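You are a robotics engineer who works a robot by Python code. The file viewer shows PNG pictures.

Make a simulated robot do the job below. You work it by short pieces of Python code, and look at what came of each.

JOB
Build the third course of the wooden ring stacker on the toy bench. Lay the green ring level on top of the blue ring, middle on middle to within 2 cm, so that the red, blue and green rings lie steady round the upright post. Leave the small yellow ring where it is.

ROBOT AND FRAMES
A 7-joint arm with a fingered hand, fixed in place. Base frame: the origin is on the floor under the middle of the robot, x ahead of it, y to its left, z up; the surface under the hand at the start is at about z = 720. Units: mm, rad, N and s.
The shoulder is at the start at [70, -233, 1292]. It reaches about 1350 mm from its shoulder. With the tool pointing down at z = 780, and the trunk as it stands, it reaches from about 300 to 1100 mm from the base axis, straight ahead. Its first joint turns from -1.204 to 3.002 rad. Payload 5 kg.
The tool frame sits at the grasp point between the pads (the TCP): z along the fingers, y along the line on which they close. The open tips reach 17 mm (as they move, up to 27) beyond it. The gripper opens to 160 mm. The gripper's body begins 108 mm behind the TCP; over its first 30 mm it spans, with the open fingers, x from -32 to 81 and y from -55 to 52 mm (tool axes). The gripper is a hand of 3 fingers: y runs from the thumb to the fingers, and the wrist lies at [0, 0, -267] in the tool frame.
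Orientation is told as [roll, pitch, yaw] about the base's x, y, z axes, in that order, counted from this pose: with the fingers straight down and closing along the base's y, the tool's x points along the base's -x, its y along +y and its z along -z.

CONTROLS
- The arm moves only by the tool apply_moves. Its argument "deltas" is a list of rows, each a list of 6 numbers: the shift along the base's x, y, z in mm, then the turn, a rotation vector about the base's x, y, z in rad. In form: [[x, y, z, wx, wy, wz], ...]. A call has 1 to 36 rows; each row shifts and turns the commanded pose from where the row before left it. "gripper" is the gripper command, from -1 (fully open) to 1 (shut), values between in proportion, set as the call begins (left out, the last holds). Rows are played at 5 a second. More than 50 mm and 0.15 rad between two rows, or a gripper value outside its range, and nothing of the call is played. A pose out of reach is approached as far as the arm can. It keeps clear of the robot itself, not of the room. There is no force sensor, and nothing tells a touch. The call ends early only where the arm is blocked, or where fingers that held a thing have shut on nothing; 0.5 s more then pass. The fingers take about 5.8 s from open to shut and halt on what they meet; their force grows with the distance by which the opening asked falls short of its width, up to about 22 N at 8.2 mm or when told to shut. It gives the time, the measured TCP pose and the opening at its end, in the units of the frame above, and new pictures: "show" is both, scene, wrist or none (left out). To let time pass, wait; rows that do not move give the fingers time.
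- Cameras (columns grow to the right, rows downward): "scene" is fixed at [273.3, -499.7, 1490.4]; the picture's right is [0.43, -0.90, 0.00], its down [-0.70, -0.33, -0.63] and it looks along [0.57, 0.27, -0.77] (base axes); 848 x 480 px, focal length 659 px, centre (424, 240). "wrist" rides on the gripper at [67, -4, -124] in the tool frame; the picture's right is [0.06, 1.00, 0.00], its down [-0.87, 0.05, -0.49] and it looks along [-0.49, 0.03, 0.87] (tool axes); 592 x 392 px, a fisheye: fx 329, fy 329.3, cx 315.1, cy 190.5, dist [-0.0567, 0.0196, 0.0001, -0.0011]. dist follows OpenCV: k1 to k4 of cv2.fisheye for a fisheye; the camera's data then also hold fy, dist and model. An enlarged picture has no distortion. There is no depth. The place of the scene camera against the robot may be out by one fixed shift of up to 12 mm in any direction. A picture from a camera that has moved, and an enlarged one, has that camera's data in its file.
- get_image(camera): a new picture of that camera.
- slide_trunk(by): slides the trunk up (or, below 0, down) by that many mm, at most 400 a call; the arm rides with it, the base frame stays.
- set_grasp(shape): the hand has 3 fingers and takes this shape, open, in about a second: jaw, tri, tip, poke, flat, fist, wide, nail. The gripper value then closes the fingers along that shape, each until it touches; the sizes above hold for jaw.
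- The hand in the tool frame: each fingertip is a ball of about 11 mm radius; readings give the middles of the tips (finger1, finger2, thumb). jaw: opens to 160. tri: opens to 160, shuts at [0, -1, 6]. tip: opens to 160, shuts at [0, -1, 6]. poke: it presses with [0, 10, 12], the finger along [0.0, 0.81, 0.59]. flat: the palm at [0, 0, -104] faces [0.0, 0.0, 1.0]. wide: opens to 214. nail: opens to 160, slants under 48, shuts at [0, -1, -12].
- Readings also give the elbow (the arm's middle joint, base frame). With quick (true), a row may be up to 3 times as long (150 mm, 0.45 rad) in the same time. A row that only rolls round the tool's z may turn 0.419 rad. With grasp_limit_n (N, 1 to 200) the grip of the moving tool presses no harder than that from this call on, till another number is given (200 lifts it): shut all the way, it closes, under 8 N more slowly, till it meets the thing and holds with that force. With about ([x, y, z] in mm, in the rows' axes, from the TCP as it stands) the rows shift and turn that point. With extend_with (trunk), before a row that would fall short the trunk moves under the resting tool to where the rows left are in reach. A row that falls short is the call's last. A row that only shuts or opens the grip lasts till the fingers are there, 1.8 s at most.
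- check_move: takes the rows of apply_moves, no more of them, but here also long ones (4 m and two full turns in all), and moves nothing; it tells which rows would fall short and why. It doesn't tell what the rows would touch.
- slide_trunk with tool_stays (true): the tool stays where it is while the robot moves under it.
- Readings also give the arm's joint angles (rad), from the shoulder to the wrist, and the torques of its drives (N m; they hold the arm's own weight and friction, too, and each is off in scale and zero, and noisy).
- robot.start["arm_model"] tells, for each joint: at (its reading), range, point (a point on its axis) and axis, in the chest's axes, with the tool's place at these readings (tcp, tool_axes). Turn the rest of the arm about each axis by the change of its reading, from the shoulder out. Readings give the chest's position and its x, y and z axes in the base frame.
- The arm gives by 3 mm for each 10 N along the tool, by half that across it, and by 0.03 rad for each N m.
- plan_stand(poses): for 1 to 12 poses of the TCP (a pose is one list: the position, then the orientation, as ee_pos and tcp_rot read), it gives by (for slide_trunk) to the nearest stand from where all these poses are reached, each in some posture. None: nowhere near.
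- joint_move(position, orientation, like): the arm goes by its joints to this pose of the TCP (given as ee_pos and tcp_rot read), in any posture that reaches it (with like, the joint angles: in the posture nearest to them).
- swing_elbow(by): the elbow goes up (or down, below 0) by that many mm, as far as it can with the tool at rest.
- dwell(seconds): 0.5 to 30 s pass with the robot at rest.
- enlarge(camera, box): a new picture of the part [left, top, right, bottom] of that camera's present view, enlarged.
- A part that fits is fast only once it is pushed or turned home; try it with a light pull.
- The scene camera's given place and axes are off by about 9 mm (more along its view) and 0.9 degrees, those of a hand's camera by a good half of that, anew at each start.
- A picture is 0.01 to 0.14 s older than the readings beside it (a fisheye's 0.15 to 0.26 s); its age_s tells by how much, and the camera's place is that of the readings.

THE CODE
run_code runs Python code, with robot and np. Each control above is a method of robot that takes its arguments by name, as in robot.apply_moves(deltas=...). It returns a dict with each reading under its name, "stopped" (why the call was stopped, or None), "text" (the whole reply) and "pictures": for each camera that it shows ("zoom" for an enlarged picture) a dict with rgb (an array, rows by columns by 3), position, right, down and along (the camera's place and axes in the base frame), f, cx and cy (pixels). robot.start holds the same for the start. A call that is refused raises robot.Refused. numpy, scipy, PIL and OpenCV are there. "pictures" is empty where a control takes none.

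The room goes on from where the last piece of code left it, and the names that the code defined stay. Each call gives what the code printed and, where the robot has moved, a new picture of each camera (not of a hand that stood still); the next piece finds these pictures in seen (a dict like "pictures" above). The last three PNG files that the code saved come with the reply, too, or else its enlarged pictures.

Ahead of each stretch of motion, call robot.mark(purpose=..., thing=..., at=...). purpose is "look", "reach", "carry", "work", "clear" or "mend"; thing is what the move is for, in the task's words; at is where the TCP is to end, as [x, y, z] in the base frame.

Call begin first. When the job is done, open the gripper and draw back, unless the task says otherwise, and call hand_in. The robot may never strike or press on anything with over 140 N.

Request:
begin()

```text
The code runs in /workdir/runs/start0.
clock: 0.0
ee_pos: [813.3, -514.0, 914.7]
tcp_rot: [-0.001, 0.002, -0.002]
width: 160.0
shape: jaw
fingertips: [[14.8, 89.5, 6.7], [-14.6, 89.9, 7.1], [0.6, -91.7, 5.3]]
joint angles: [1.684, 0.969, -1.773, 1.489, -1.466, 0.066, 0.518]
joint torques: [35.57, -9.45, 21.48, -7.69, -0.39, 0.11, 0.33]
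elbow: [415.2, -674.3, 1323.2]
trunk travel left (down, up): [-682.0, 258.0]
chest position: [5.0, -7.0, 1292.1]
chest axes: [[1.0, -0.0004, -0.0045], [0.0004, 1.0, 0.0054], [0.0045, -0.0054, 1.0]]
at 0 s; pictures: scene, wrist
```

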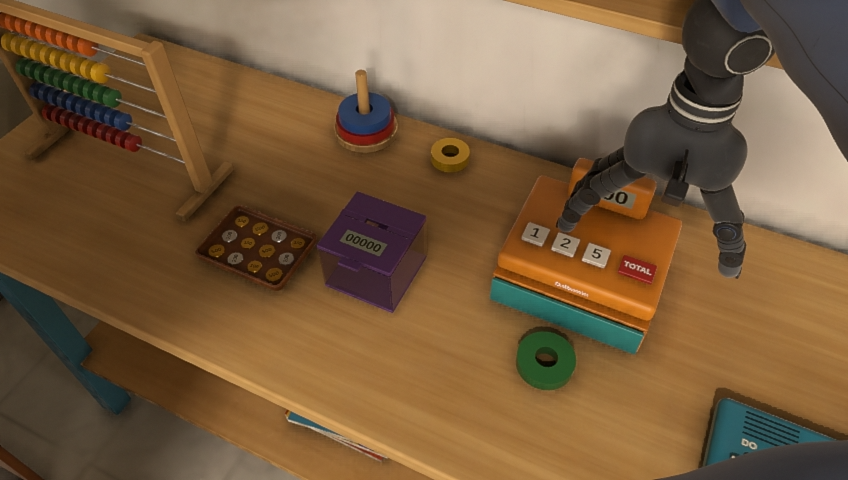

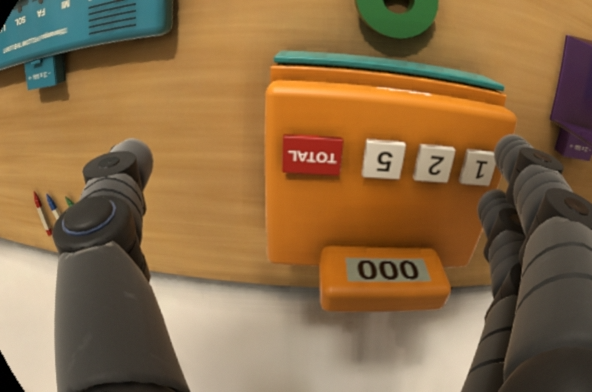

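```python
print(robot.start.keys())
for k,v in robot.start['pictures'].items():
    print(k,{a:b for a,b in v.items() if a!='rgb'})
print(robot.start['arm_model'])
from PIL import Image
Z={}
for n,b in dict(stack=[310,55,430,165],green=[495,310,595,400]).items():
    r=robot.enlarge(camera='scene',box=b)
    Z[n]=r['pictures']['zoom']
    print(n,{a:b for a,b in Z[n].items() if a!='rgb'},Z[n]['rgb'].shape)
    Image.fromarray(Z[n]['rgb']).save(n+'.png')
```

```text
dict_keys(['stopped', 'text', 'clock', 'ee_pos', 'tcp_rot', 'width', 'shape', 'fingertips', 'joint angles', 'joint torques', 'elbow', 'trunk travel left (down, up)', 'chest position', 'chest axes', 'pictures', 'arm_model'])
scene {'position': array([ 273.3, -499.7, 1490.4]), 'right': array([ 0.4296, -0.903 ,  0.    ]), 'down': array([-0.6979, -0.3321, -0.6345]), 'along': array([ 0.573 ,  0.2726, -0.7729]), 'f': 659.4, 'cx': 424.0, 'cy': 240.0, 'age_s': 0.119}
wrist {'position': array([ 746.2, -517. , 1039.4]), 'right': array([-6.110e-02,  9.981e-01,  8.000e-04]), 'down': array([0.8694, 0.0529, 0.4912]), 'along': array([ 0.4903,  0.0307, -0.871 ]), 'f': 329.0, 'cx': 315.1, 'cy': 190.5, 'fy': 329.3, 'dist': array([-0.0567,  0.0196,  0.0001, -0.0011]), 'model': 'fisheye', 'age_s': 0.171}
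{'at': [1.68407, 0.96831, -1.77395, 1.48929, -1.4659, 0.0672, 0.51906], 'range': [[-1.15192, 2.96706], [-0.40143, 2.56563], [-2.56563, 2.56563], [0.03491, 2.51327], [-1.46608, 1.46608], [-2.00713, 2.00713], [-3.00197, 3.00197]], 'point': [[64.2, -138.3, 1.6], [64.2, -226.3, 2.1], [159.0, -365.0, 14.0], [411.4, -667.9, 37.8], [798.2, -494.5, -2.6], [802.1, -500.9, -96.5], [802.5, -501.5, -151.5]], 'axis': [[0.0, -1.0, 0.0054], [0.1175, -0.0053, -0.9931], [0.5628, -0.8235, 0.071], [0.05, 0.1196, 0.9916], [0.4938, -0.8659, 0.0796], [0.8686, 0.4955, 0.002], [0.008, -0.0099, -0.9999]], 'slides': [False, False, False, False, False, False, False], 'tcp': [804.2, -503.6, -363.2], 'tool_axes': [[-1.0, 0.0007, -0.008], [0.0008, 1.0, -0.0099], [0.008, -0.0099, -0.9999]]}
stack {'position': array([ 273.3, -499.7, 1490.4]), 'right': array([ 0.4296, -0.903 ,  0.    ]), 'down': array([-0.6979, -0.3321, -0.6345]), 'along': array([ 0.573 ,  0.2726, -0.7729]), 'f': 2877.4, 'cx': 659.6, 'cy': 807.3, 'age_s': 0.119} (480, 848, 3)
green {'position': array([ 273.3, -499.7, 1490.4]), 'right': array([ 0.4296, -0.903 ,  0.    ]), 'down': array([-0.6979, -0.3321, -0.6345]), 'along': array([ 0.573 ,  0.2726, -0.7729]), 'f': 3516.8, 'cx': -221.3, 'cy': -373.3, 'age_s': 0.119} (480, 848, 3)
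at 0 s; pictures: stack.png, green.png
```

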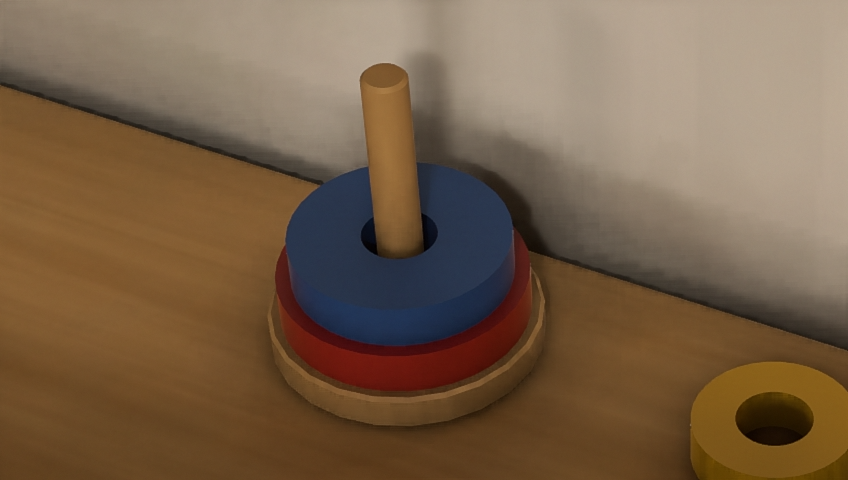

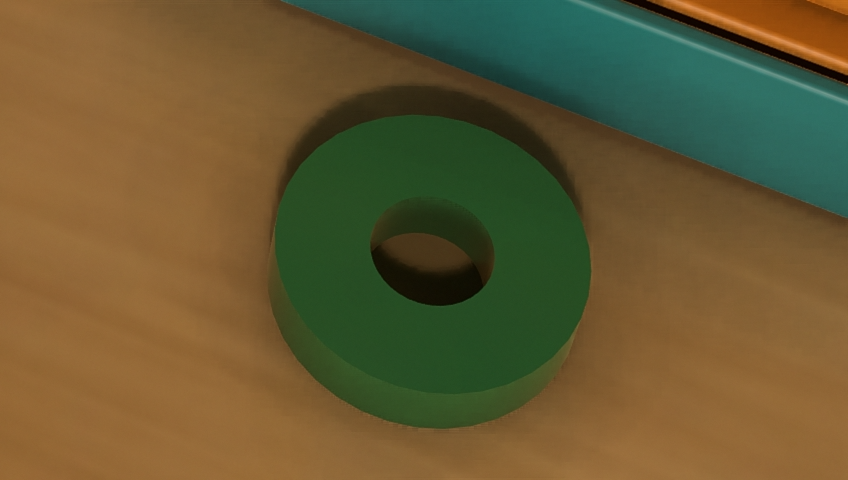

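```python
import cv2
from scipy.optimize import least_squares
from scipy.spatial.transform import Rotation as Rot
np.set_printoptions(precision=3,suppress=True,linewidth=150)
def Rm(c): return np.array([c['right'],c['down'],c['along']],float)
def Km(c): return np.array([[c['f'],0,c['cx']],[0,c.get('fy',c['f']),c['cy']],[0,0,1.]])
def ray(c,uv):
    uv=np.atleast_2d(np.array(uv,float))
    if c.get('model')=='fisheye':
        n=cv2.fisheye.undistortPoints(uv.reshape(-1,1,2),Km(c),np.array(c['dist'],float)).reshape(-1,2)
    else:
        n=(uv-[c['cx'],c['cy']])/[c['f'],c.get('fy',c['f'])]
    d=np.c_[n,np.ones(len(n))]@Rm(c)
    return d/np.linalg.norm(d,axis=1)[:,None]
def onz(c,uv,z):
    d=ray(c,uv);p=np.array(c['position'])
    return p+d*((z-p[2])/d[:,2])[:,None]
def proj(c,P):
    P=np.atleast_2d(np.array(P,float))
    q=(P-c['position'])@Rm(c).T
    if c.get('model')=='fisheye':
        return cv2.fisheye.distortPoints((q[:,:2]/q[:,2:]).reshape(-1,1,2),Km(c),np.array(c['dist'],float)).reshape(-1,2)
    return q[:,:2]/q[:,2:]*[c['f'],c.get('fy',c['f'])]+[c['cx'],c['cy']]
def tri(obs):
    A=np.zeros((3,3));b=np.zeros(3)
    for c,uv in obs:
        d=ray(c,uv)[0];M=np.eye(3)-np.outer(d,d);A+=M;b+=M@c['position']
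    P=np.linalg.solve(A,b)
    return P,[np.linalg.norm(np.cross(P-c['position'],ray(c,uv)[0])) for c,uv in obs]
def circ(P):
    A=np.c_[2*P[:,:2],np.ones(len(P))];s=np.linalg.lstsq(A,(P[:,:2]**2).sum(1),rcond=None)[0]
    r=np.sqrt(s[2]+s[0]**2+s[1]**2)
    return s[:2],r,np.std(np.linalg.norm(P[:,:2]-s[:2],axis=1))
S0=robot.start['pictures']['scene'];W0=robot.start['pictures']['wrist']
g=Z['green']
for z in (738,742,746):
    print(z,circ(onz(g,[(275,240),(415,114),(591,270),(450,393),(320,335),(310,155),(530,155)],z)),circ(onz(g,[(370,245),(428,196),(494,256),(438,306)],z)))
print('bottom',onz(g,[(445,429),(269,285),(330,385),(540,395)],720))
s=Z['stack']
print('base bottom',circ(onz(s,[(410,426),(290,385),(335,414),(490,405),(530,372),(545,335)],720)))
for z in (770,780,790):
    print(z,circ(onz(s,[(286,238),(400,309),(513,228),(330,180),(470,178),(320,289),(480,286)],z)),circ(onz(s,[(361,235),(400,259),(438,233),(425,215)],z)))
for z in (840,860,870,880,890):
    print(z,circ(onz(s,[(361,76),(384,63),(407,76),(384,89)],z)))
r=robot.enlarge(camera='wrist',box=[330,0,470,90]);Z['wg']=r['pictures']['zoom'];Image.fromarray(Z['wg']['rgb']).save('wg.png')
r=robot.enlarge(camera='wrist',box=[260,100,520,220]);Z['wk']=r['pictures']['zoom'];Image.fromarray(Z['wk']['rgb']).save('wk.png')
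r=robot.enlarge(camera='scene',box=[500,150,780,310]);Z['sk']=r['pictures']['zoom'];Image.fromarray(Z['sk']['rgb']).save('sk.png')
```

```text
738 (array([ 723.229, -460.753]), np.float64(37.83320660977272), np.float64(0.21759834584737922)) (array([ 722.857, -460.629]), np.float64(14.94974095634748), np.float64(0.07005478173421846))
742 (array([ 720.837, -460.96 ]), np.float64(37.63207313497692), np.float64(0.21644152316873763)) (array([ 720.467, -460.837]), np.float64(14.870263332961244), np.float64(0.06968234801948679))
746 (array([ 718.445, -461.167]), np.float64(37.43093966018588), np.float64(0.21528470049011347)) (array([ 718.077, -461.045]), np.float64(14.79078570959519), np.float64(0.06930991430477144))
bottom [[ 689.02  -478.08   720.   ]
 [ 707.247 -426.656  720.   ]
 [ 688.145 -449.366  720.   ]
 [ 707.328 -495.837  720.   ]]
base bottom (array([1023.779,  -31.303]), np.float64(54.706358180403136), np.float64(0.08792326403999907))
770 (array([1023.39 ,  -31.435]), np.float64(43.73225500457632), np.float64(0.5333791831047827)) (array([1023.427,  -31.262]), np.float64(14.848775490982444), np.float64(0.04051967259565935))
780 (array([1012.977,  -37.936]), np.float64(43.125199826846874), np.float64(0.5259752521899764)) (array([1013.014,  -37.764]), np.float64(14.642657008388783), np.float64(0.03995721184317525))
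790 (array([1002.565,  -44.436]), np.float64(42.51814464910332), np.float64(0.5185713212751919)) (array([1002.602,  -44.267]), np.float64(14.436538525770768), np.float64(0.03939475109065495))
840 (array([1027.502,  -28.086]), np.float64(8.190604531567294), np.float64(0.3152635811384678))
860 (array([1004.31 ,  -42.588]), np.float64(7.9387409236168605), np.float64(0.3055691290738968))
870 (array([992.714, -49.839]), np.float64(7.812809119687165), np.float64(0.3007219030415887))
880 (array([981.118, -57.09 ]), np.float64(7.686877315664233), np.float64(0.2958746770094014))
890 (array([969.522, -64.341]), np.float64(7.5609455116764455), np.float64(0.2910274509770688))
at 0 s; pictures: wg.png, wk.png, sk.png
```

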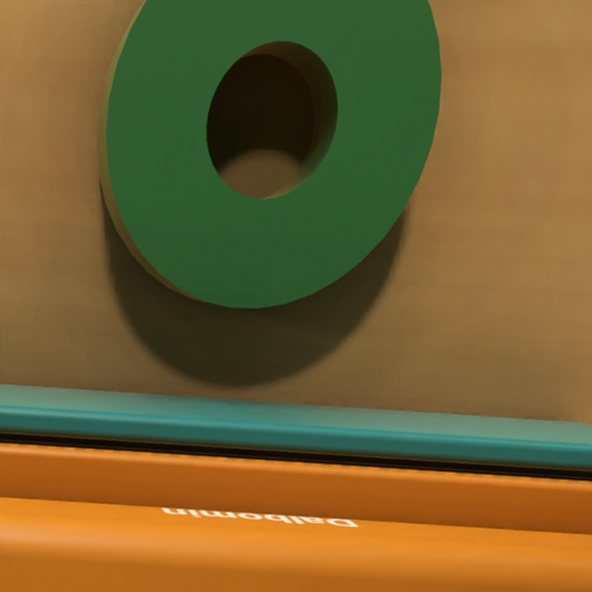

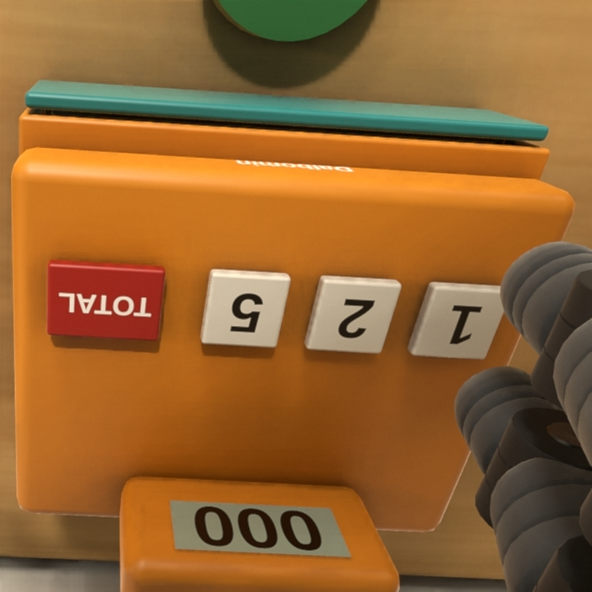

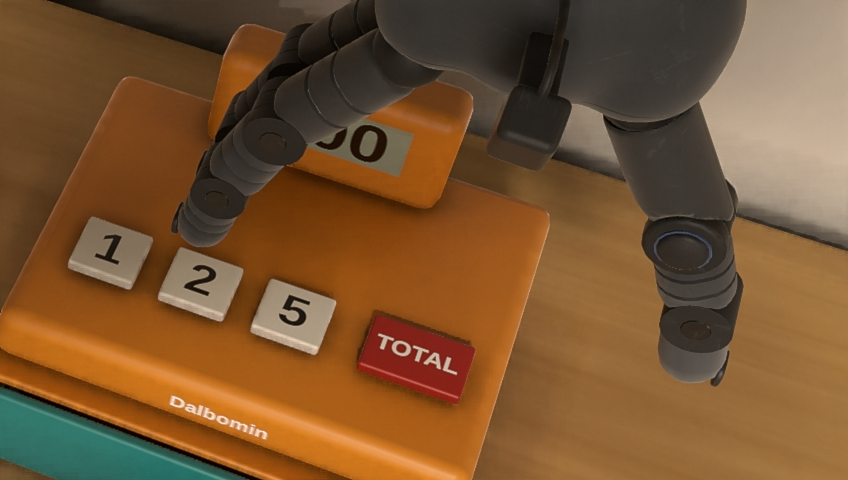

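```python
print('hole',tri([(g,(432,251)),(Z['wg'],(272,120))]))
for z in (738,742,746):
    print(z,circ(onz(Z['wg'],[(107,130),(250,308),(441,75),(400,220),(140,255),(130,30)],z)),circ(onz(Z['wg'],[(207,130),(282,41),(338,108),(262,199)],z)))
sk,wk=Z['sk'],Z['wk']
for n,a,b in [('5',(293,313),(247,309)),('2',(201,281),(355,315)),('1',(109,249),(463,321)),('T',(417,354),(106,302))]:
    print(n,tri([(sk,a),(wk,b)]))
# till front
print('till front', onz(Z['wg'],[(0,385),(592,424)],720),onz(g,[(285,0),(848,217)],720))
print(tri([(S0,(493,279)),(W0,(502,86))]),tri([(S0,(643,333)),(W0,(275,56))]))
print(tri([(sk,(472,95)),(W0,(320,300))]))
def Rtool(rpy): return Rot.from_euler('xyz',rpy).as_matrix()@np.diag([-1,1,-1.])
st=robot.start
tips=np.array(st['ee_pos'])+np.array(st['fingertips'])@Rtool(st['tcp_rot']).T
print(tips,proj(sk,tips),proj(W0,tips))
print('wall',onz(S0,[(170,40),(300,83),(540,160),(848,255)],720), onz(W0,[(200,280),(300,287),(470,287)],720))
print('yellow',onz(S0,[(450,151)],742))
print('purple',onz(S0,[(324,285),(393,311),(426,257)],720))
print('shelf',[onz(S0,[(505,0),(680,41)],z) for z in (1000,1100,1150)])
print(robot.plan_stand(poses=[[720,-460,735,0,0,0],[1023,-31,880,0,0,0],[1023,-31,790,0,0,0]]))
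for yaw in (0.3,0.6,0.9):
    print(yaw,robot.plan_stand(poses=[[720,-460,735,0,0,0],[1023,-31,880,0,0,yaw],[1023,-31,790,0,0,yaw]])['text'])
print(robot.check_move(deltas=[[-93,54,-100,0,0,0],[0,0,-75,0,0,0],[0,0,160,0,0,0],[303,429,0,0,0,0],[0,0,-110,0,0,0]])['text'])
r=robot.enlarge(camera='scene',box=[424,0,848,240]);Image.fromarray(r['pictures']['zoom']['rgb']).save('sh.png')
```

```text
hole (array([ 713.171, -455.04 ,  758.41 ]), [np.float64(7.03444770517176), np.float64(7.034447705171802)])
738 (array([ 713.227, -442.883]), np.float64(38.99183968667412), np.float64(0.2966149346825318)) (array([ 713.005, -442.891]), np.float64(15.281740718833527), np.float64(0.03572410456249158))
742 (array([ 713.665, -443.866]), np.float64(38.47436338026887), np.float64(0.2926784391990373)) (array([ 713.445, -443.874]), np.float64(15.078930623048164), np.float64(0.03524999567646033))
746 (array([ 714.102, -444.85 ]), np.float64(37.95688707388379), np.float64(0.2887419437154973)) (array([ 713.886, -444.858]), np.float64(14.876120527222623), np.float64(0.03477588679042467))
5 (array([ 825.506, -471.12 ,  847.178]), [np.float64(5.5473771324253525), np.float64(5.547377132425238)])
2 (array([ 825.812, -433.139,  846.712]), [np.float64(4.182470965466753), np.float64(4.182470965466666)])
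1 (array([ 827.945, -393.006,  843.257]), [np.float64(2.979169129102579), np.float64(2.9791691291025826)])
T (array([ 831.907, -520.2  ,  837.74 ]), [np.float64(7.463339511089293), np.float64(7.463339511089005)])
till front [[ 775.022 -501.183  720.   ]
 [ 774.883 -333.604  720.   ]] [[ 787.45  -401.277  720.   ]
 [ 787.084 -550.252  720.   ]]
(array([ 770.827, -361.01 ,  795.73 ]), [np.float64(3.643361790751073), np.float64(3.643361790751118)]) (array([ 773.089, -552.569,  790.809]), [np.float64(7.261676496051487), np.float64(7.26167649605127)])
(array([ 850.5  , -510.081,  955.496]), [np.float64(6.381809777814058), np.float64(6.381809777813887)])
[[ 798.665 -424.477  907.94 ]
 [ 828.065 -424.136  907.481]
 [ 812.506 -605.704  909.493]] [[180.423 213.444]
 [202.453 163.688]
 [664.267 344.557]] [[494.89  162.072]
 [479.259 211.677]
 [129.265 168.715]]
wall [[1095.122  457.456  720.   ]
 [1088.985  146.376  720.   ]
 [1085.019 -329.177  720.   ]
 [1088.737 -808.504  720.   ]] [[1084.537 -663.067  720.   ]
 [1081.149 -517.306  720.   ]
 [1084.283 -253.039  720.   ]]
yellow [[1018.297 -192.81   742.   ]]
purple [[ 707.697 -134.531  720.   ]
 [ 710.746 -243.919  720.   ]
 [ 816.318 -244.644  720.   ]]
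shelf [array([[1069.381, -244.032, 1000.   ],
       [1074.927, -480.932, 1000.   ]]), array([[ 907.048, -296.167, 1100.   ],
       [ 911.463, -484.759, 1100.   ]]), array([[ 825.881, -322.234, 1150.   ],
       [ 829.731, -486.673, 1150.   ]])]
{'stopped': None, 'text': 'by: -100.0', 'by': -100.0, 'pictures': {}}
0.3 by: -100.0
0.6 by: -100.0
0.9 by: -100.0
every row is in reach
fingertips at the last pose, as now bent (base frame): [[1006.0, 61.0, 785.0], [1036.0, 60.0, 785.0], [1021.0, -122.0, 787.0]]
at 0 s; pictures: scene, wrist, sh.png
```

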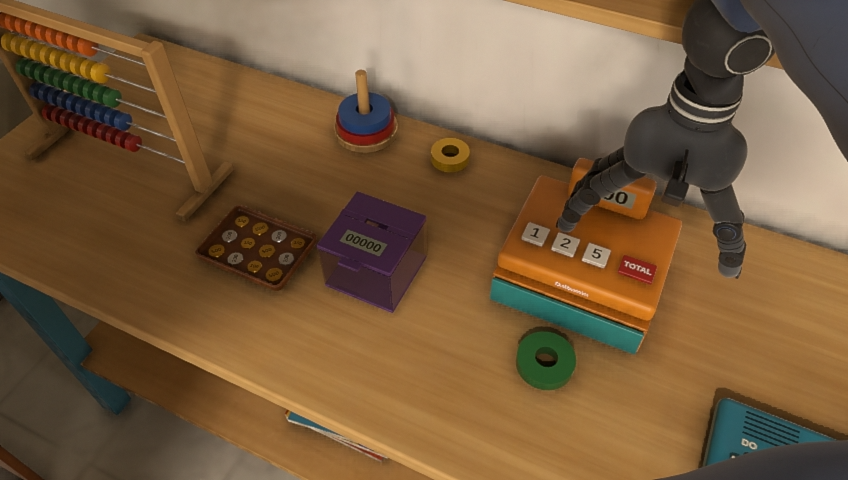

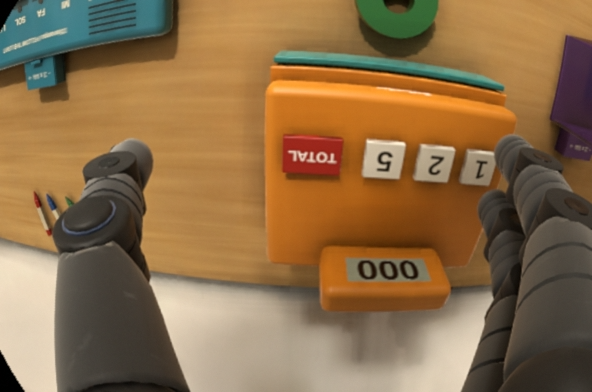

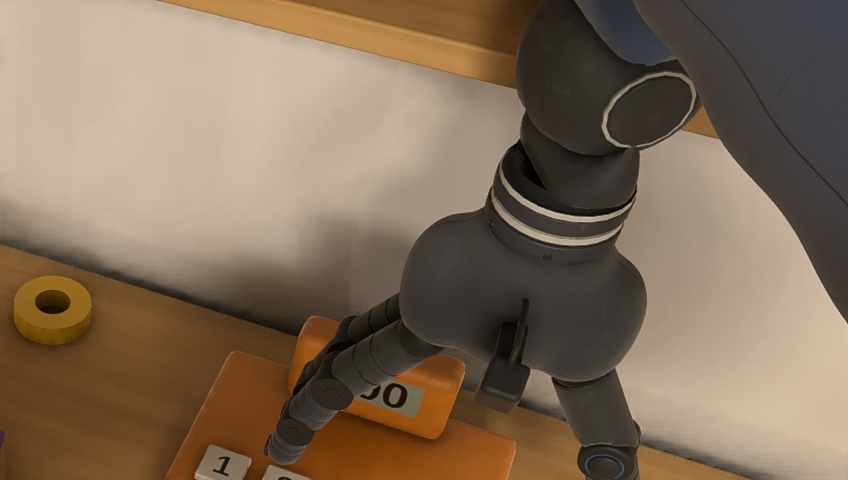

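```python
def enh(a,lo=1,hi=99):
    a=a.astype(float);l,h=np.percentile(a,[lo,hi]);return np.clip((a-l)/(h-l)*255,0,255).astype(np.uint8)
r=robot.enlarge(camera='scene',box=[480,0,700,120]);Z['sh1']=r['pictures']['zoom'];Image.fromarray(Z['sh1']['rgb']).save('sh1.png')
r=robot.enlarge(camera='scene',box=[130,0,560,200]);Z['sh2']=r['pictures']['zoom']
a=Z['sh2']['rgb'].astype(float);Image.fromarray(np.clip((a-100)*2.8,0,255).astype(np.uint8)).save('sh2.png')
r=robot.enlarge(camera='scene',box=[0,220,460,480]);Z['sh3']=r['pictures']['zoom'];Image.fromarray(enh(Z['sh3']['rgb'])).save('sh3.png')
```

```text
at 0 s; pictures: sh1.png, sh2.png, sh3.png
```

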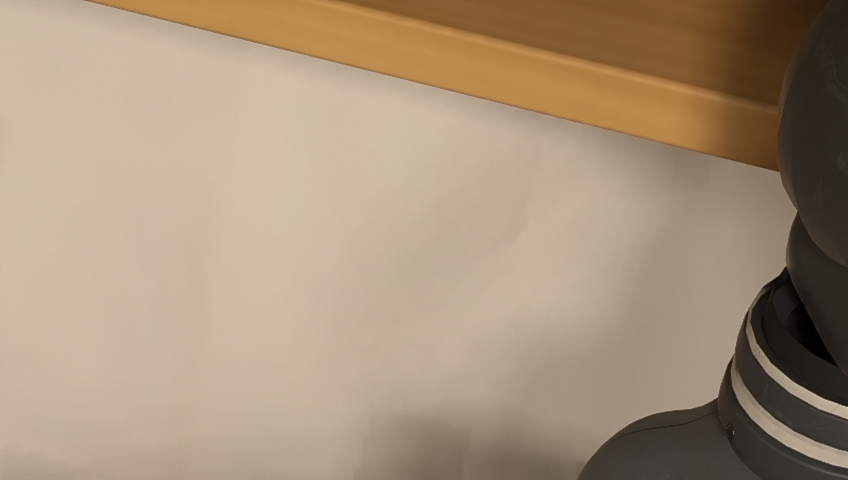

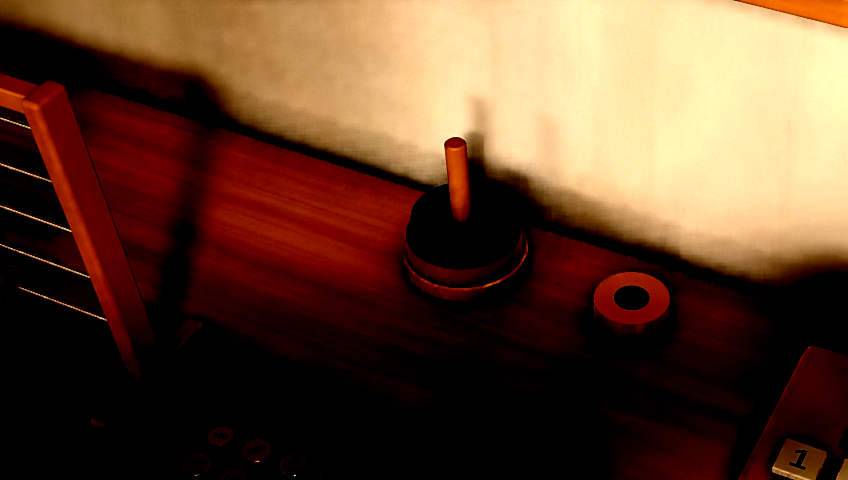

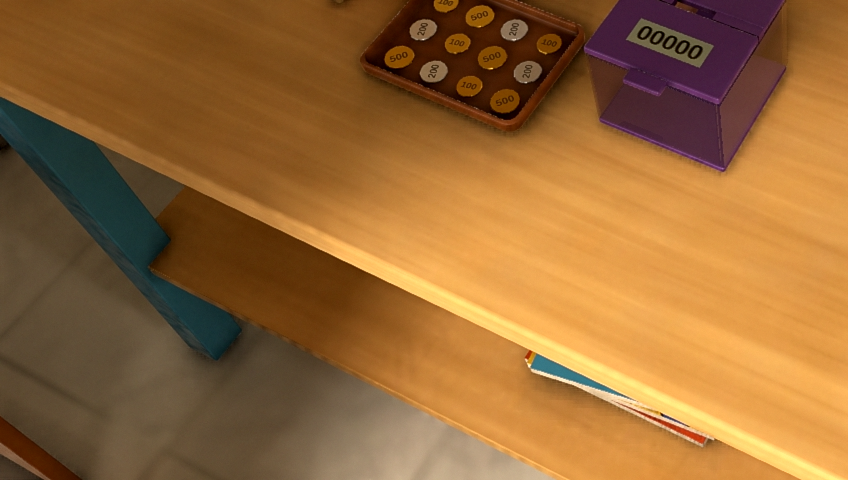

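```python
R0=np.diag([-1,1,-1.])
def Rg(theta,psi=0,phi=np.arctan2(15,96)):
    # lean theta (fingers forward), azimuth psi, thumb->finger1 line level
    return Rot.from_euler('z',psi).as_matrix()@Rot.from_euler('y',-theta).as_matrix()@R0@Rot.from_euler('z',phi).as_matrix()
def rpy(R): return Rot.from_matrix(R@R0.T).as_euler('xyz')
R45=Rg(np.radians(45))
print(R45,R45@np.array([15,96,0]),rpy(R45))
def dl(p0,Ra,p1,Rb): return list(np.array(p1,float)-p0)+list(Rot.from_matrix(Rb@Ra.T).as_rotvec())
cur=robot.start
def pose(r): return np.array(r['ee_pos'],float),Rtool(r['tcp_rot'])
def chk(ps):
    p,R=pose(cur);rows=[]
    for q,Rq in ps:
        rows.append([float(v) for v in dl(p,R,q,Rq)]);p=np.array(q,float);R=Rq
    return robot.check_move(deltas=rows)
for psi0,psi1 in ((0,0),(0.2,0.2)):
    Ra=Rg(np.radians(45),psi0);Rb=Rg(np.radians(45),psi1)
    r=chk([([670,-455,880],Ra),([705,-445,750],Ra),([705,-430,890],Ra),([930,-40,890],Rb),([1012,-25,885],Rb),([1012,-25,800],Rb),([880,-25,880],Rb)])
    print(r)
```

```text
[[-0.699  0.109  0.707]
 [ 0.154  0.988  0.   ]
 [-0.699  0.109 -0.707]] [ 0.    97.165  0.   ] [ 0.153 -0.773 -0.217]
{'stopped': None, 'text': 'every row is in reach\nfingertips at the last pose, as now bent (base frame): [[882.0, 68.0, 876.0], [903.0, 63.0, 897.0], [872.0, -114.0, 868.0]]', 'every row is in reach': '', 'fingertips at the last pose, as now bent (base frame)': [[882.0, 68.0, 876.0], [903.0, 63.0, 897.0], [872.0, -114.0, 868.0]], 'pictures': {}}
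{'stopped': None, 'text': 'every row is in reach\nfingertips at the last pose, as now bent (base frame): [[864.0, 67.0, 876.0], [886.0, 66.0, 897.0], [890.0, -114.0, 868.0]]', 'every row is in reach': '', 'fingertips at the last pose, as now bent (base frame)': [[864.0, 67.0, 876.0], [886.0, 66.0, 897.0], [890.0, -114.0, 868.0]], 'pictures': {}}
at 0 s; pictures: scene, wrist
```

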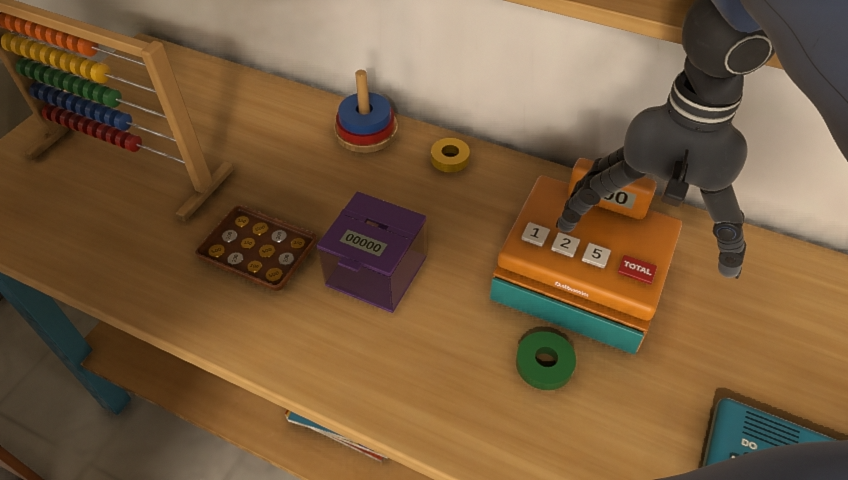

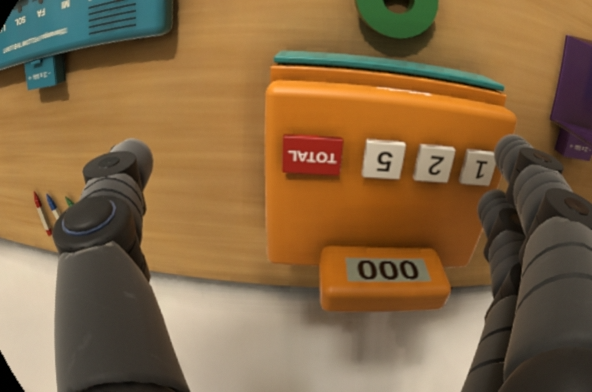

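```python
p0,Rs=pose(robot.start)
camT=Rs.T@(W0['position']-p0);camR=Rm(W0)@Rs
print(camT,camR)
def wcam(p,R):
    c={k:v for k,v in W0.items() if k!='rgb'};c['position']=np.array(p)+R@camT
    M=camR@R.T;c['right'],c['down'],c['along']=M;return c
for psi in (0,0.2,0.35):
  for p in ([670,-460,880],[680,-455,860]):
    c=wcam(p,Rg(np.radians(45),psi))
    print(psi,p,c['position'],proj(c,[[713,-444,738],[1020,-25,843],[1083,-25,1100],[910,-25,1100],[910,-300,1100],[1083,-300,1100]]).round().tolist())
Ra=Rg(np.radians(45),0.3)
print(chk([([670,-455,880],Ra),([705,-445,750],Ra),([705,-430,890],Ra),([930,-40,890],R45),([1012,-25,885],R45),([1012,-25,800],R45)])['text'])
```

```text
[  67.343   -3.259 -124.562] [[ 0.063  0.998 -0.002]
 [-0.868  0.054 -0.493]
 [-0.492  0.033  0.87 ]]
0 [670, -460, 880] [ 534.517 -452.823  920.675] [[326.0, 18.0], [560.0, 201.0], [554.0, 333.0], [611.0, 343.0], [466.0, 399.0], [431.0, 368.0]]
0 [680, -455, 860] [ 544.517 -447.823  900.675] [[321.0, 28.0], [564.0, 211.0], [555.0, 344.0], [613.0, 356.0], [465.0, 416.0], [429.0, 380.0]]
0.2 [670, -460, 880] [ 535.792 -479.883  920.675] [[314.0, 21.0], [510.0, 214.0], [501.0, 340.0], [560.0, 347.0], [423.0, 401.0], [381.0, 371.0]]
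0.2 [680, -455, 860] [ 545.792 -474.883  900.675] [[311.0, 30.0], [513.0, 224.0], [502.0, 350.0], [562.0, 360.0], [423.0, 417.0], [380.0, 383.0]]
0.35 [670, -460, 880] [ 540.271 -499.715  920.675] [[305.0, 23.0], [472.0, 223.0], [461.0, 344.0], [522.0, 351.0], [391.0, 403.0], [343.0, 374.0]]
0.35 [680, -455, 860] [ 550.271 -494.715  900.675] [[304.0, 31.0], [474.0, 232.0], [463.0, 354.0], [524.0, 363.0], [391.0, 418.0], [343.0, 386.0]]
every row is in reach
fingertips at the last pose, as now bent (base frame): [[1014.0, 68.0, 796.0], [1035.0, 63.0, 817.0], [1004.0, -114.0, 788.0]]
at 0 s; pictures: scene, wrist
```

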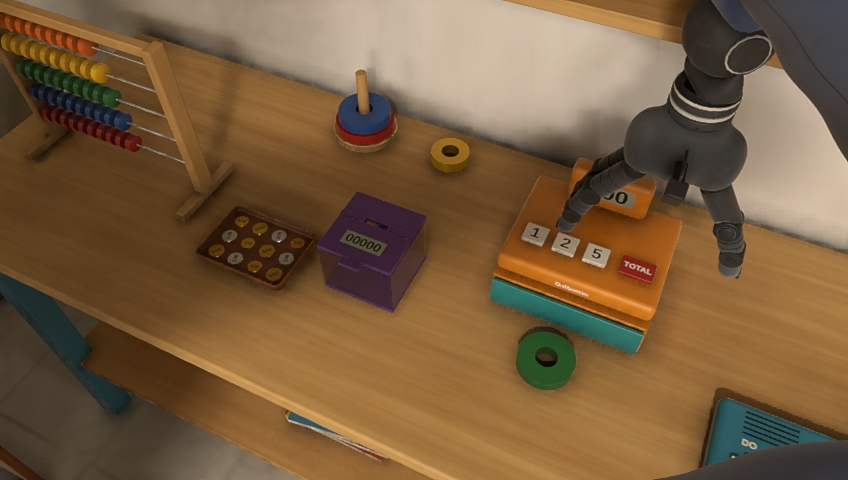

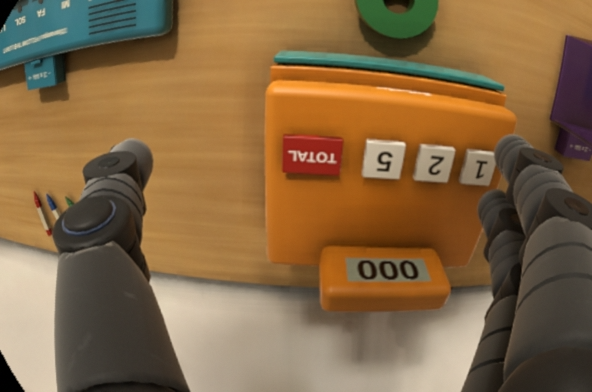

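```python
from scipy.interpolate import PchipInterpolator
def plan(pts,R1=None,step=35,rstep=0.1,nmin=2,rspan=(0,1)):
    p,R=pose(cur)
    if R1 is None: R1=R
    P=np.vstack([p]+[np.array(q,float) for q in pts])
    s=np.r_[0,np.cumsum(np.linalg.norm(np.diff(P,axis=0),axis=1))]
    f=PchipInterpolator(s/s[-1],P)
    rv=Rot.from_matrix(R1@R.T).as_rotvec()
    n=int(max(nmin,np.ceil(1.35*s[-1]/step),np.ceil(1.35*np.linalg.norm(rv)/rstep/(rspan[1]-rspan[0]))))
    t=np.linspace(0,1,n+1);u=0.3*t+0.7*(3*t**2-2*t**3)
    Q=f(u);w=np.clip((u-rspan[0])/(rspan[1]-rspan[0]),0,1)
    return np.c_[np.diff(Q,axis=0),np.outer(np.diff(w),rv)]
def go(pts,R1=None,step=35,rstep=0.1,nmin=2,rspan=(0,1),**kw):
    global cur
    rows=plan(pts,R1,step,rstep,nmin,rspan)
    cur=robot.apply_moves(deltas=rows.tolist(),**kw);print(cur['text']);return cur
Ra=Rg(np.radians(45),0.35)
robot.mark(purpose='reach',thing='green ring',at=[665,-462,880])
go([[665,-462,880]],Ra,gripper=-0.5)
V={0:dict(r=robot.start,w=W0,s=S0)}
def snap(k):
    w=robot.get_image(camera='wrist')['pictures']['wrist'];s=robot.get_image(camera='scene')['pictures']['scene']
    V[k]=dict(r=cur,w=w,s=s)
snap(1)
Image.fromarray(V[1]['w']['rgb']).resize((1184,784),Image.LANCZOS).save('w1.png')
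```

```text
clock: 3.3
ee_pos: [663.4, -460.5, 882.5]
tcp_rot: [0.152, -0.776, 0.133]
width: 118.7
shape: jaw
fingertips: [[15.4, 70.0, 7.7], [-14.9, 69.9, 6.8], [-0.5, -71.9, 4.6]]
joint angles: [1.412, 1.576, -1.81, 2.22, -0.433, -0.351, 0.159]
joint torques: [14.21, 3.39, 20.68, -2.49, 1.59, -0.05, 0.35]
elbow: [101.1, -797.1, 1278.2]
joints allow a turn about the tool's z of: [2.793, -3.142]
trunk travel left (down, up): [-682.0, 258.0]
chest position: [3.1, -7.8, 1291.1]
chest axes: [[1.0, -0.0001, -0.0022], [0.0001, 1.0, 0.006], [0.0022, -0.006, 1.0]]
at 3 s; pictures: scene, wrist, w1.png
```

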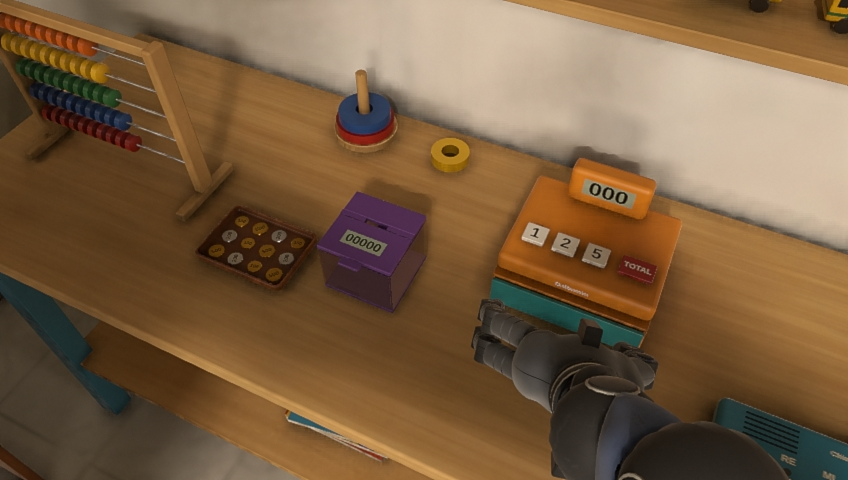

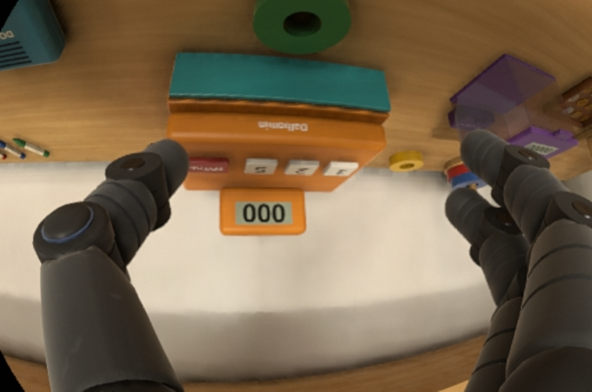

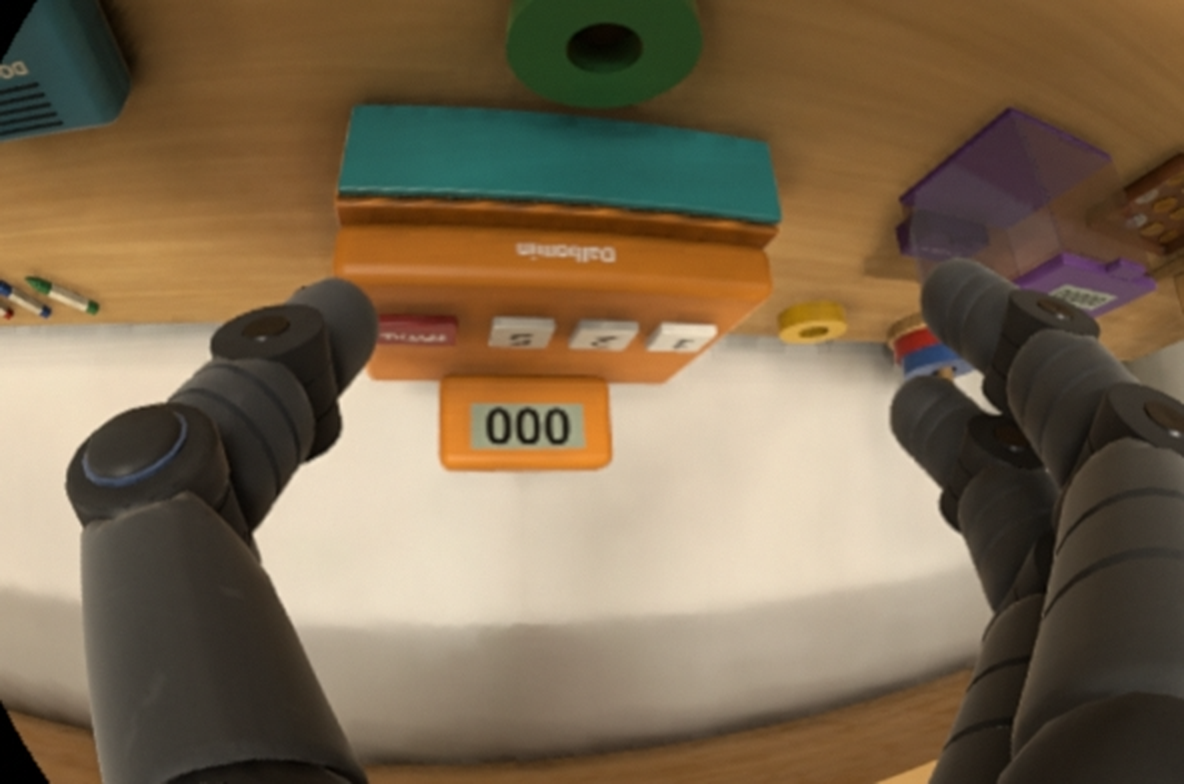

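```python
W1=V[1]['w']
def onx(c,uv,x):
    d=ray(c,uv);p=np.array(c['position']);return p+d*((x-p[0])/d[:,0])[:,None]
print('junction',onx(W1,np.array([(400,760),(600,755),(800,722),(970,670),(50,722)])/2,1083))
print('wall foot',onz(W1,np.array([(100,324),(740,337),(870,341)])/2,720))
print('front',[onz(W1,np.array([(880,783),(935,762)])/2,z) for z in (1110,1120,1130)])
def zoom(cam,box,name,e=False):
    z=robot.enlarge(camera=cam,box=[int(b) for b in box])['pictures']['zoom'];Z[name]=z
    Image.fromarray(enh(z['rgb'],0.2,99.8) if e else z['rgb']).save(name+'.png');return z
zoom('wrist',[245,0,360,70],'g1',True)
zoom('wrist',[380,300,500,392],'shelf1')
zoom('scene',[450,270,690,430],'hand1',True)
```

```text
junction [[1083.    -550.79  1090.877]
 [1083.    -379.792 1096.886]
 [1083.    -182.615 1100.647]
 [1083.      54.302 1101.424]
 [1083.    -907.272 1095.364]]
wall foot [[1066.271 -842.153  720.   ]
 [1070.405 -219.295  720.   ]
 [1061.888  -65.326  720.   ]]
front [array([[ 905.768, -219.399, 1110.   ],
       [ 904.597, -165.857, 1110.   ]]), array([[ 925.579, -204.34 , 1120.   ],
       [ 924.346, -147.938, 1120.   ]]), array([[ 945.391, -189.281, 1130.   ],
       [ 944.095, -130.019, 1130.   ]])]
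at 3 s; pictures: g1.png, shelf1.png, hand1.png
```

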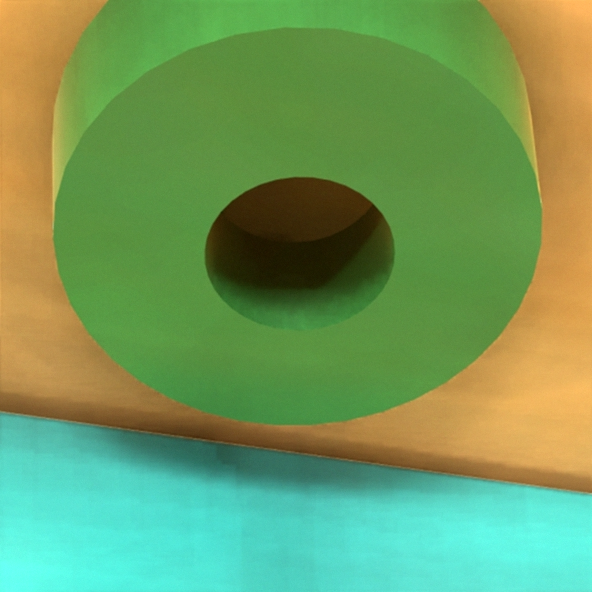

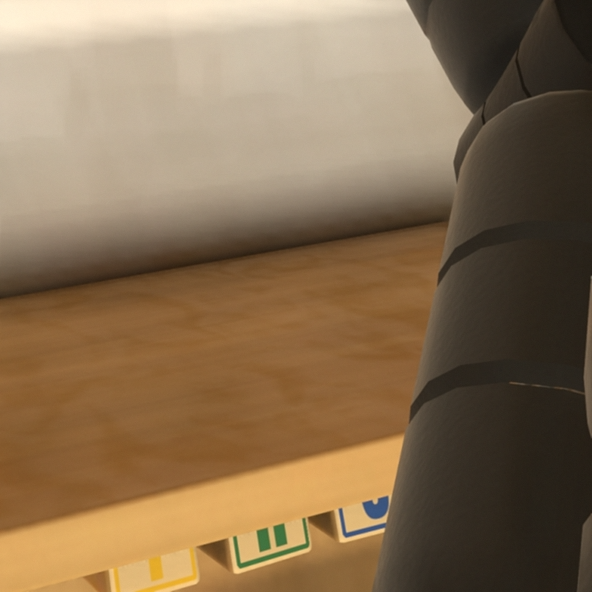

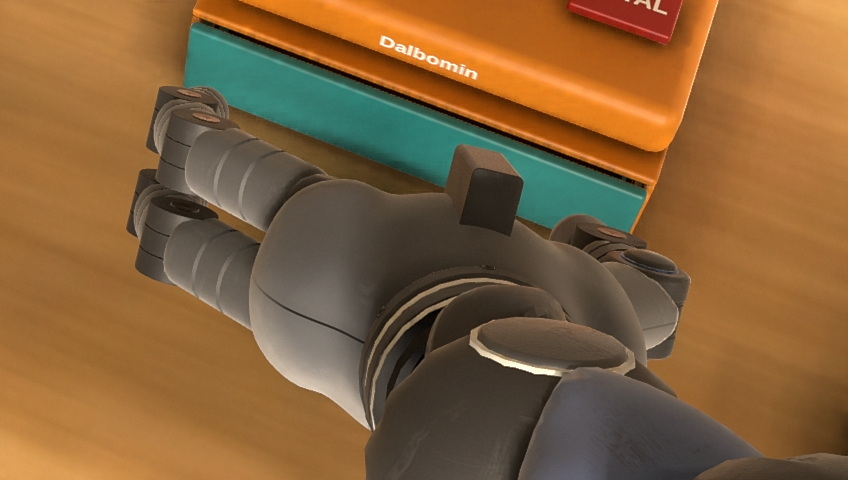

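```python
g1=Z['g1']
for z in (734,738,742):
    print(z,circ(onz(g1,[(53,235),(300,27),(542,218),(295,425)],z)),circ(onz(g1,[(205,255),(302,177),(395,250),(298,329)],z)))
for z in (716,720,724):
    print(z,circ(onz(g1,[(224,210),(298,242),(373,204)],z)))
zoom('wrist',[370,110,500,240],'f1')
zoom('wrist',[90,110,220,240],'t1')
zoom('wrist',[160,40,400,250],'k1')
```

```text
734 (array([ 715.478, -445.696]), np.float64(38.751335667898), np.float64(0.201110500106801)) (array([ 715.501, -445.609]), np.float64(15.177578129228264), np.float64(0.12828406300811196))
738 (array([ 711.653, -446.874]), np.float64(37.930332793581385), np.float64(0.19684968442659412)) (array([ 711.675, -446.789]), np.float64(14.856019270566906), np.float64(0.12556618031727199))
742 (array([ 707.827, -448.052]), np.float64(37.10932991925712), np.float64(0.19258886874636533)) (array([ 707.848, -447.969]), np.float64(14.534460411900708), np.float64(0.12284829762642818))
716 (array([ 715.302, -445.135]), np.float64(14.69006499032654), np.float64(1.6788437422683383e-11))
720 (array([ 711.813, -446.222]), np.float64(14.405924468226354), np.float64(5.729758422278024e-12))
724 (array([ 708.324, -447.308]), np.float64(14.121783946163948), np.float64(7.981002458505538e-12))
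at 3 s; pictures: f1.png, t1.png, k1.png
```

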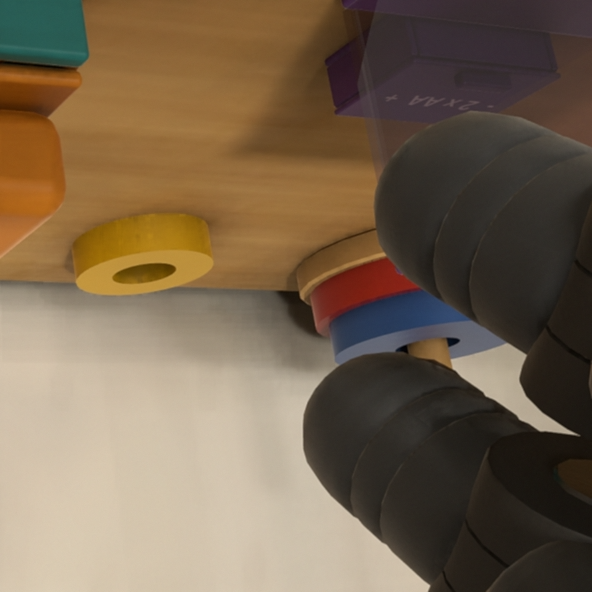

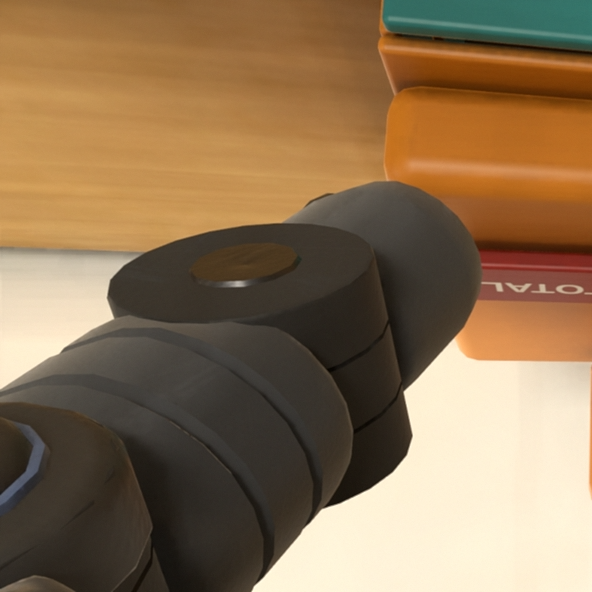

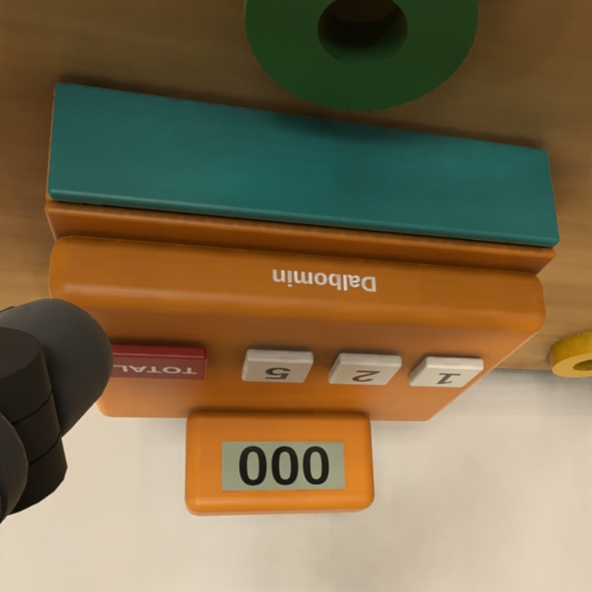

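```python
zoom('scene',[480,150,700,360],'sk1')
zoom('scene',[410,125,490,185],'sy1')
zoom('scene',[300,185,440,320],'sp1')
```

```text
at 3 s; pictures: sk1.png, sy1.png, sp1.png
```

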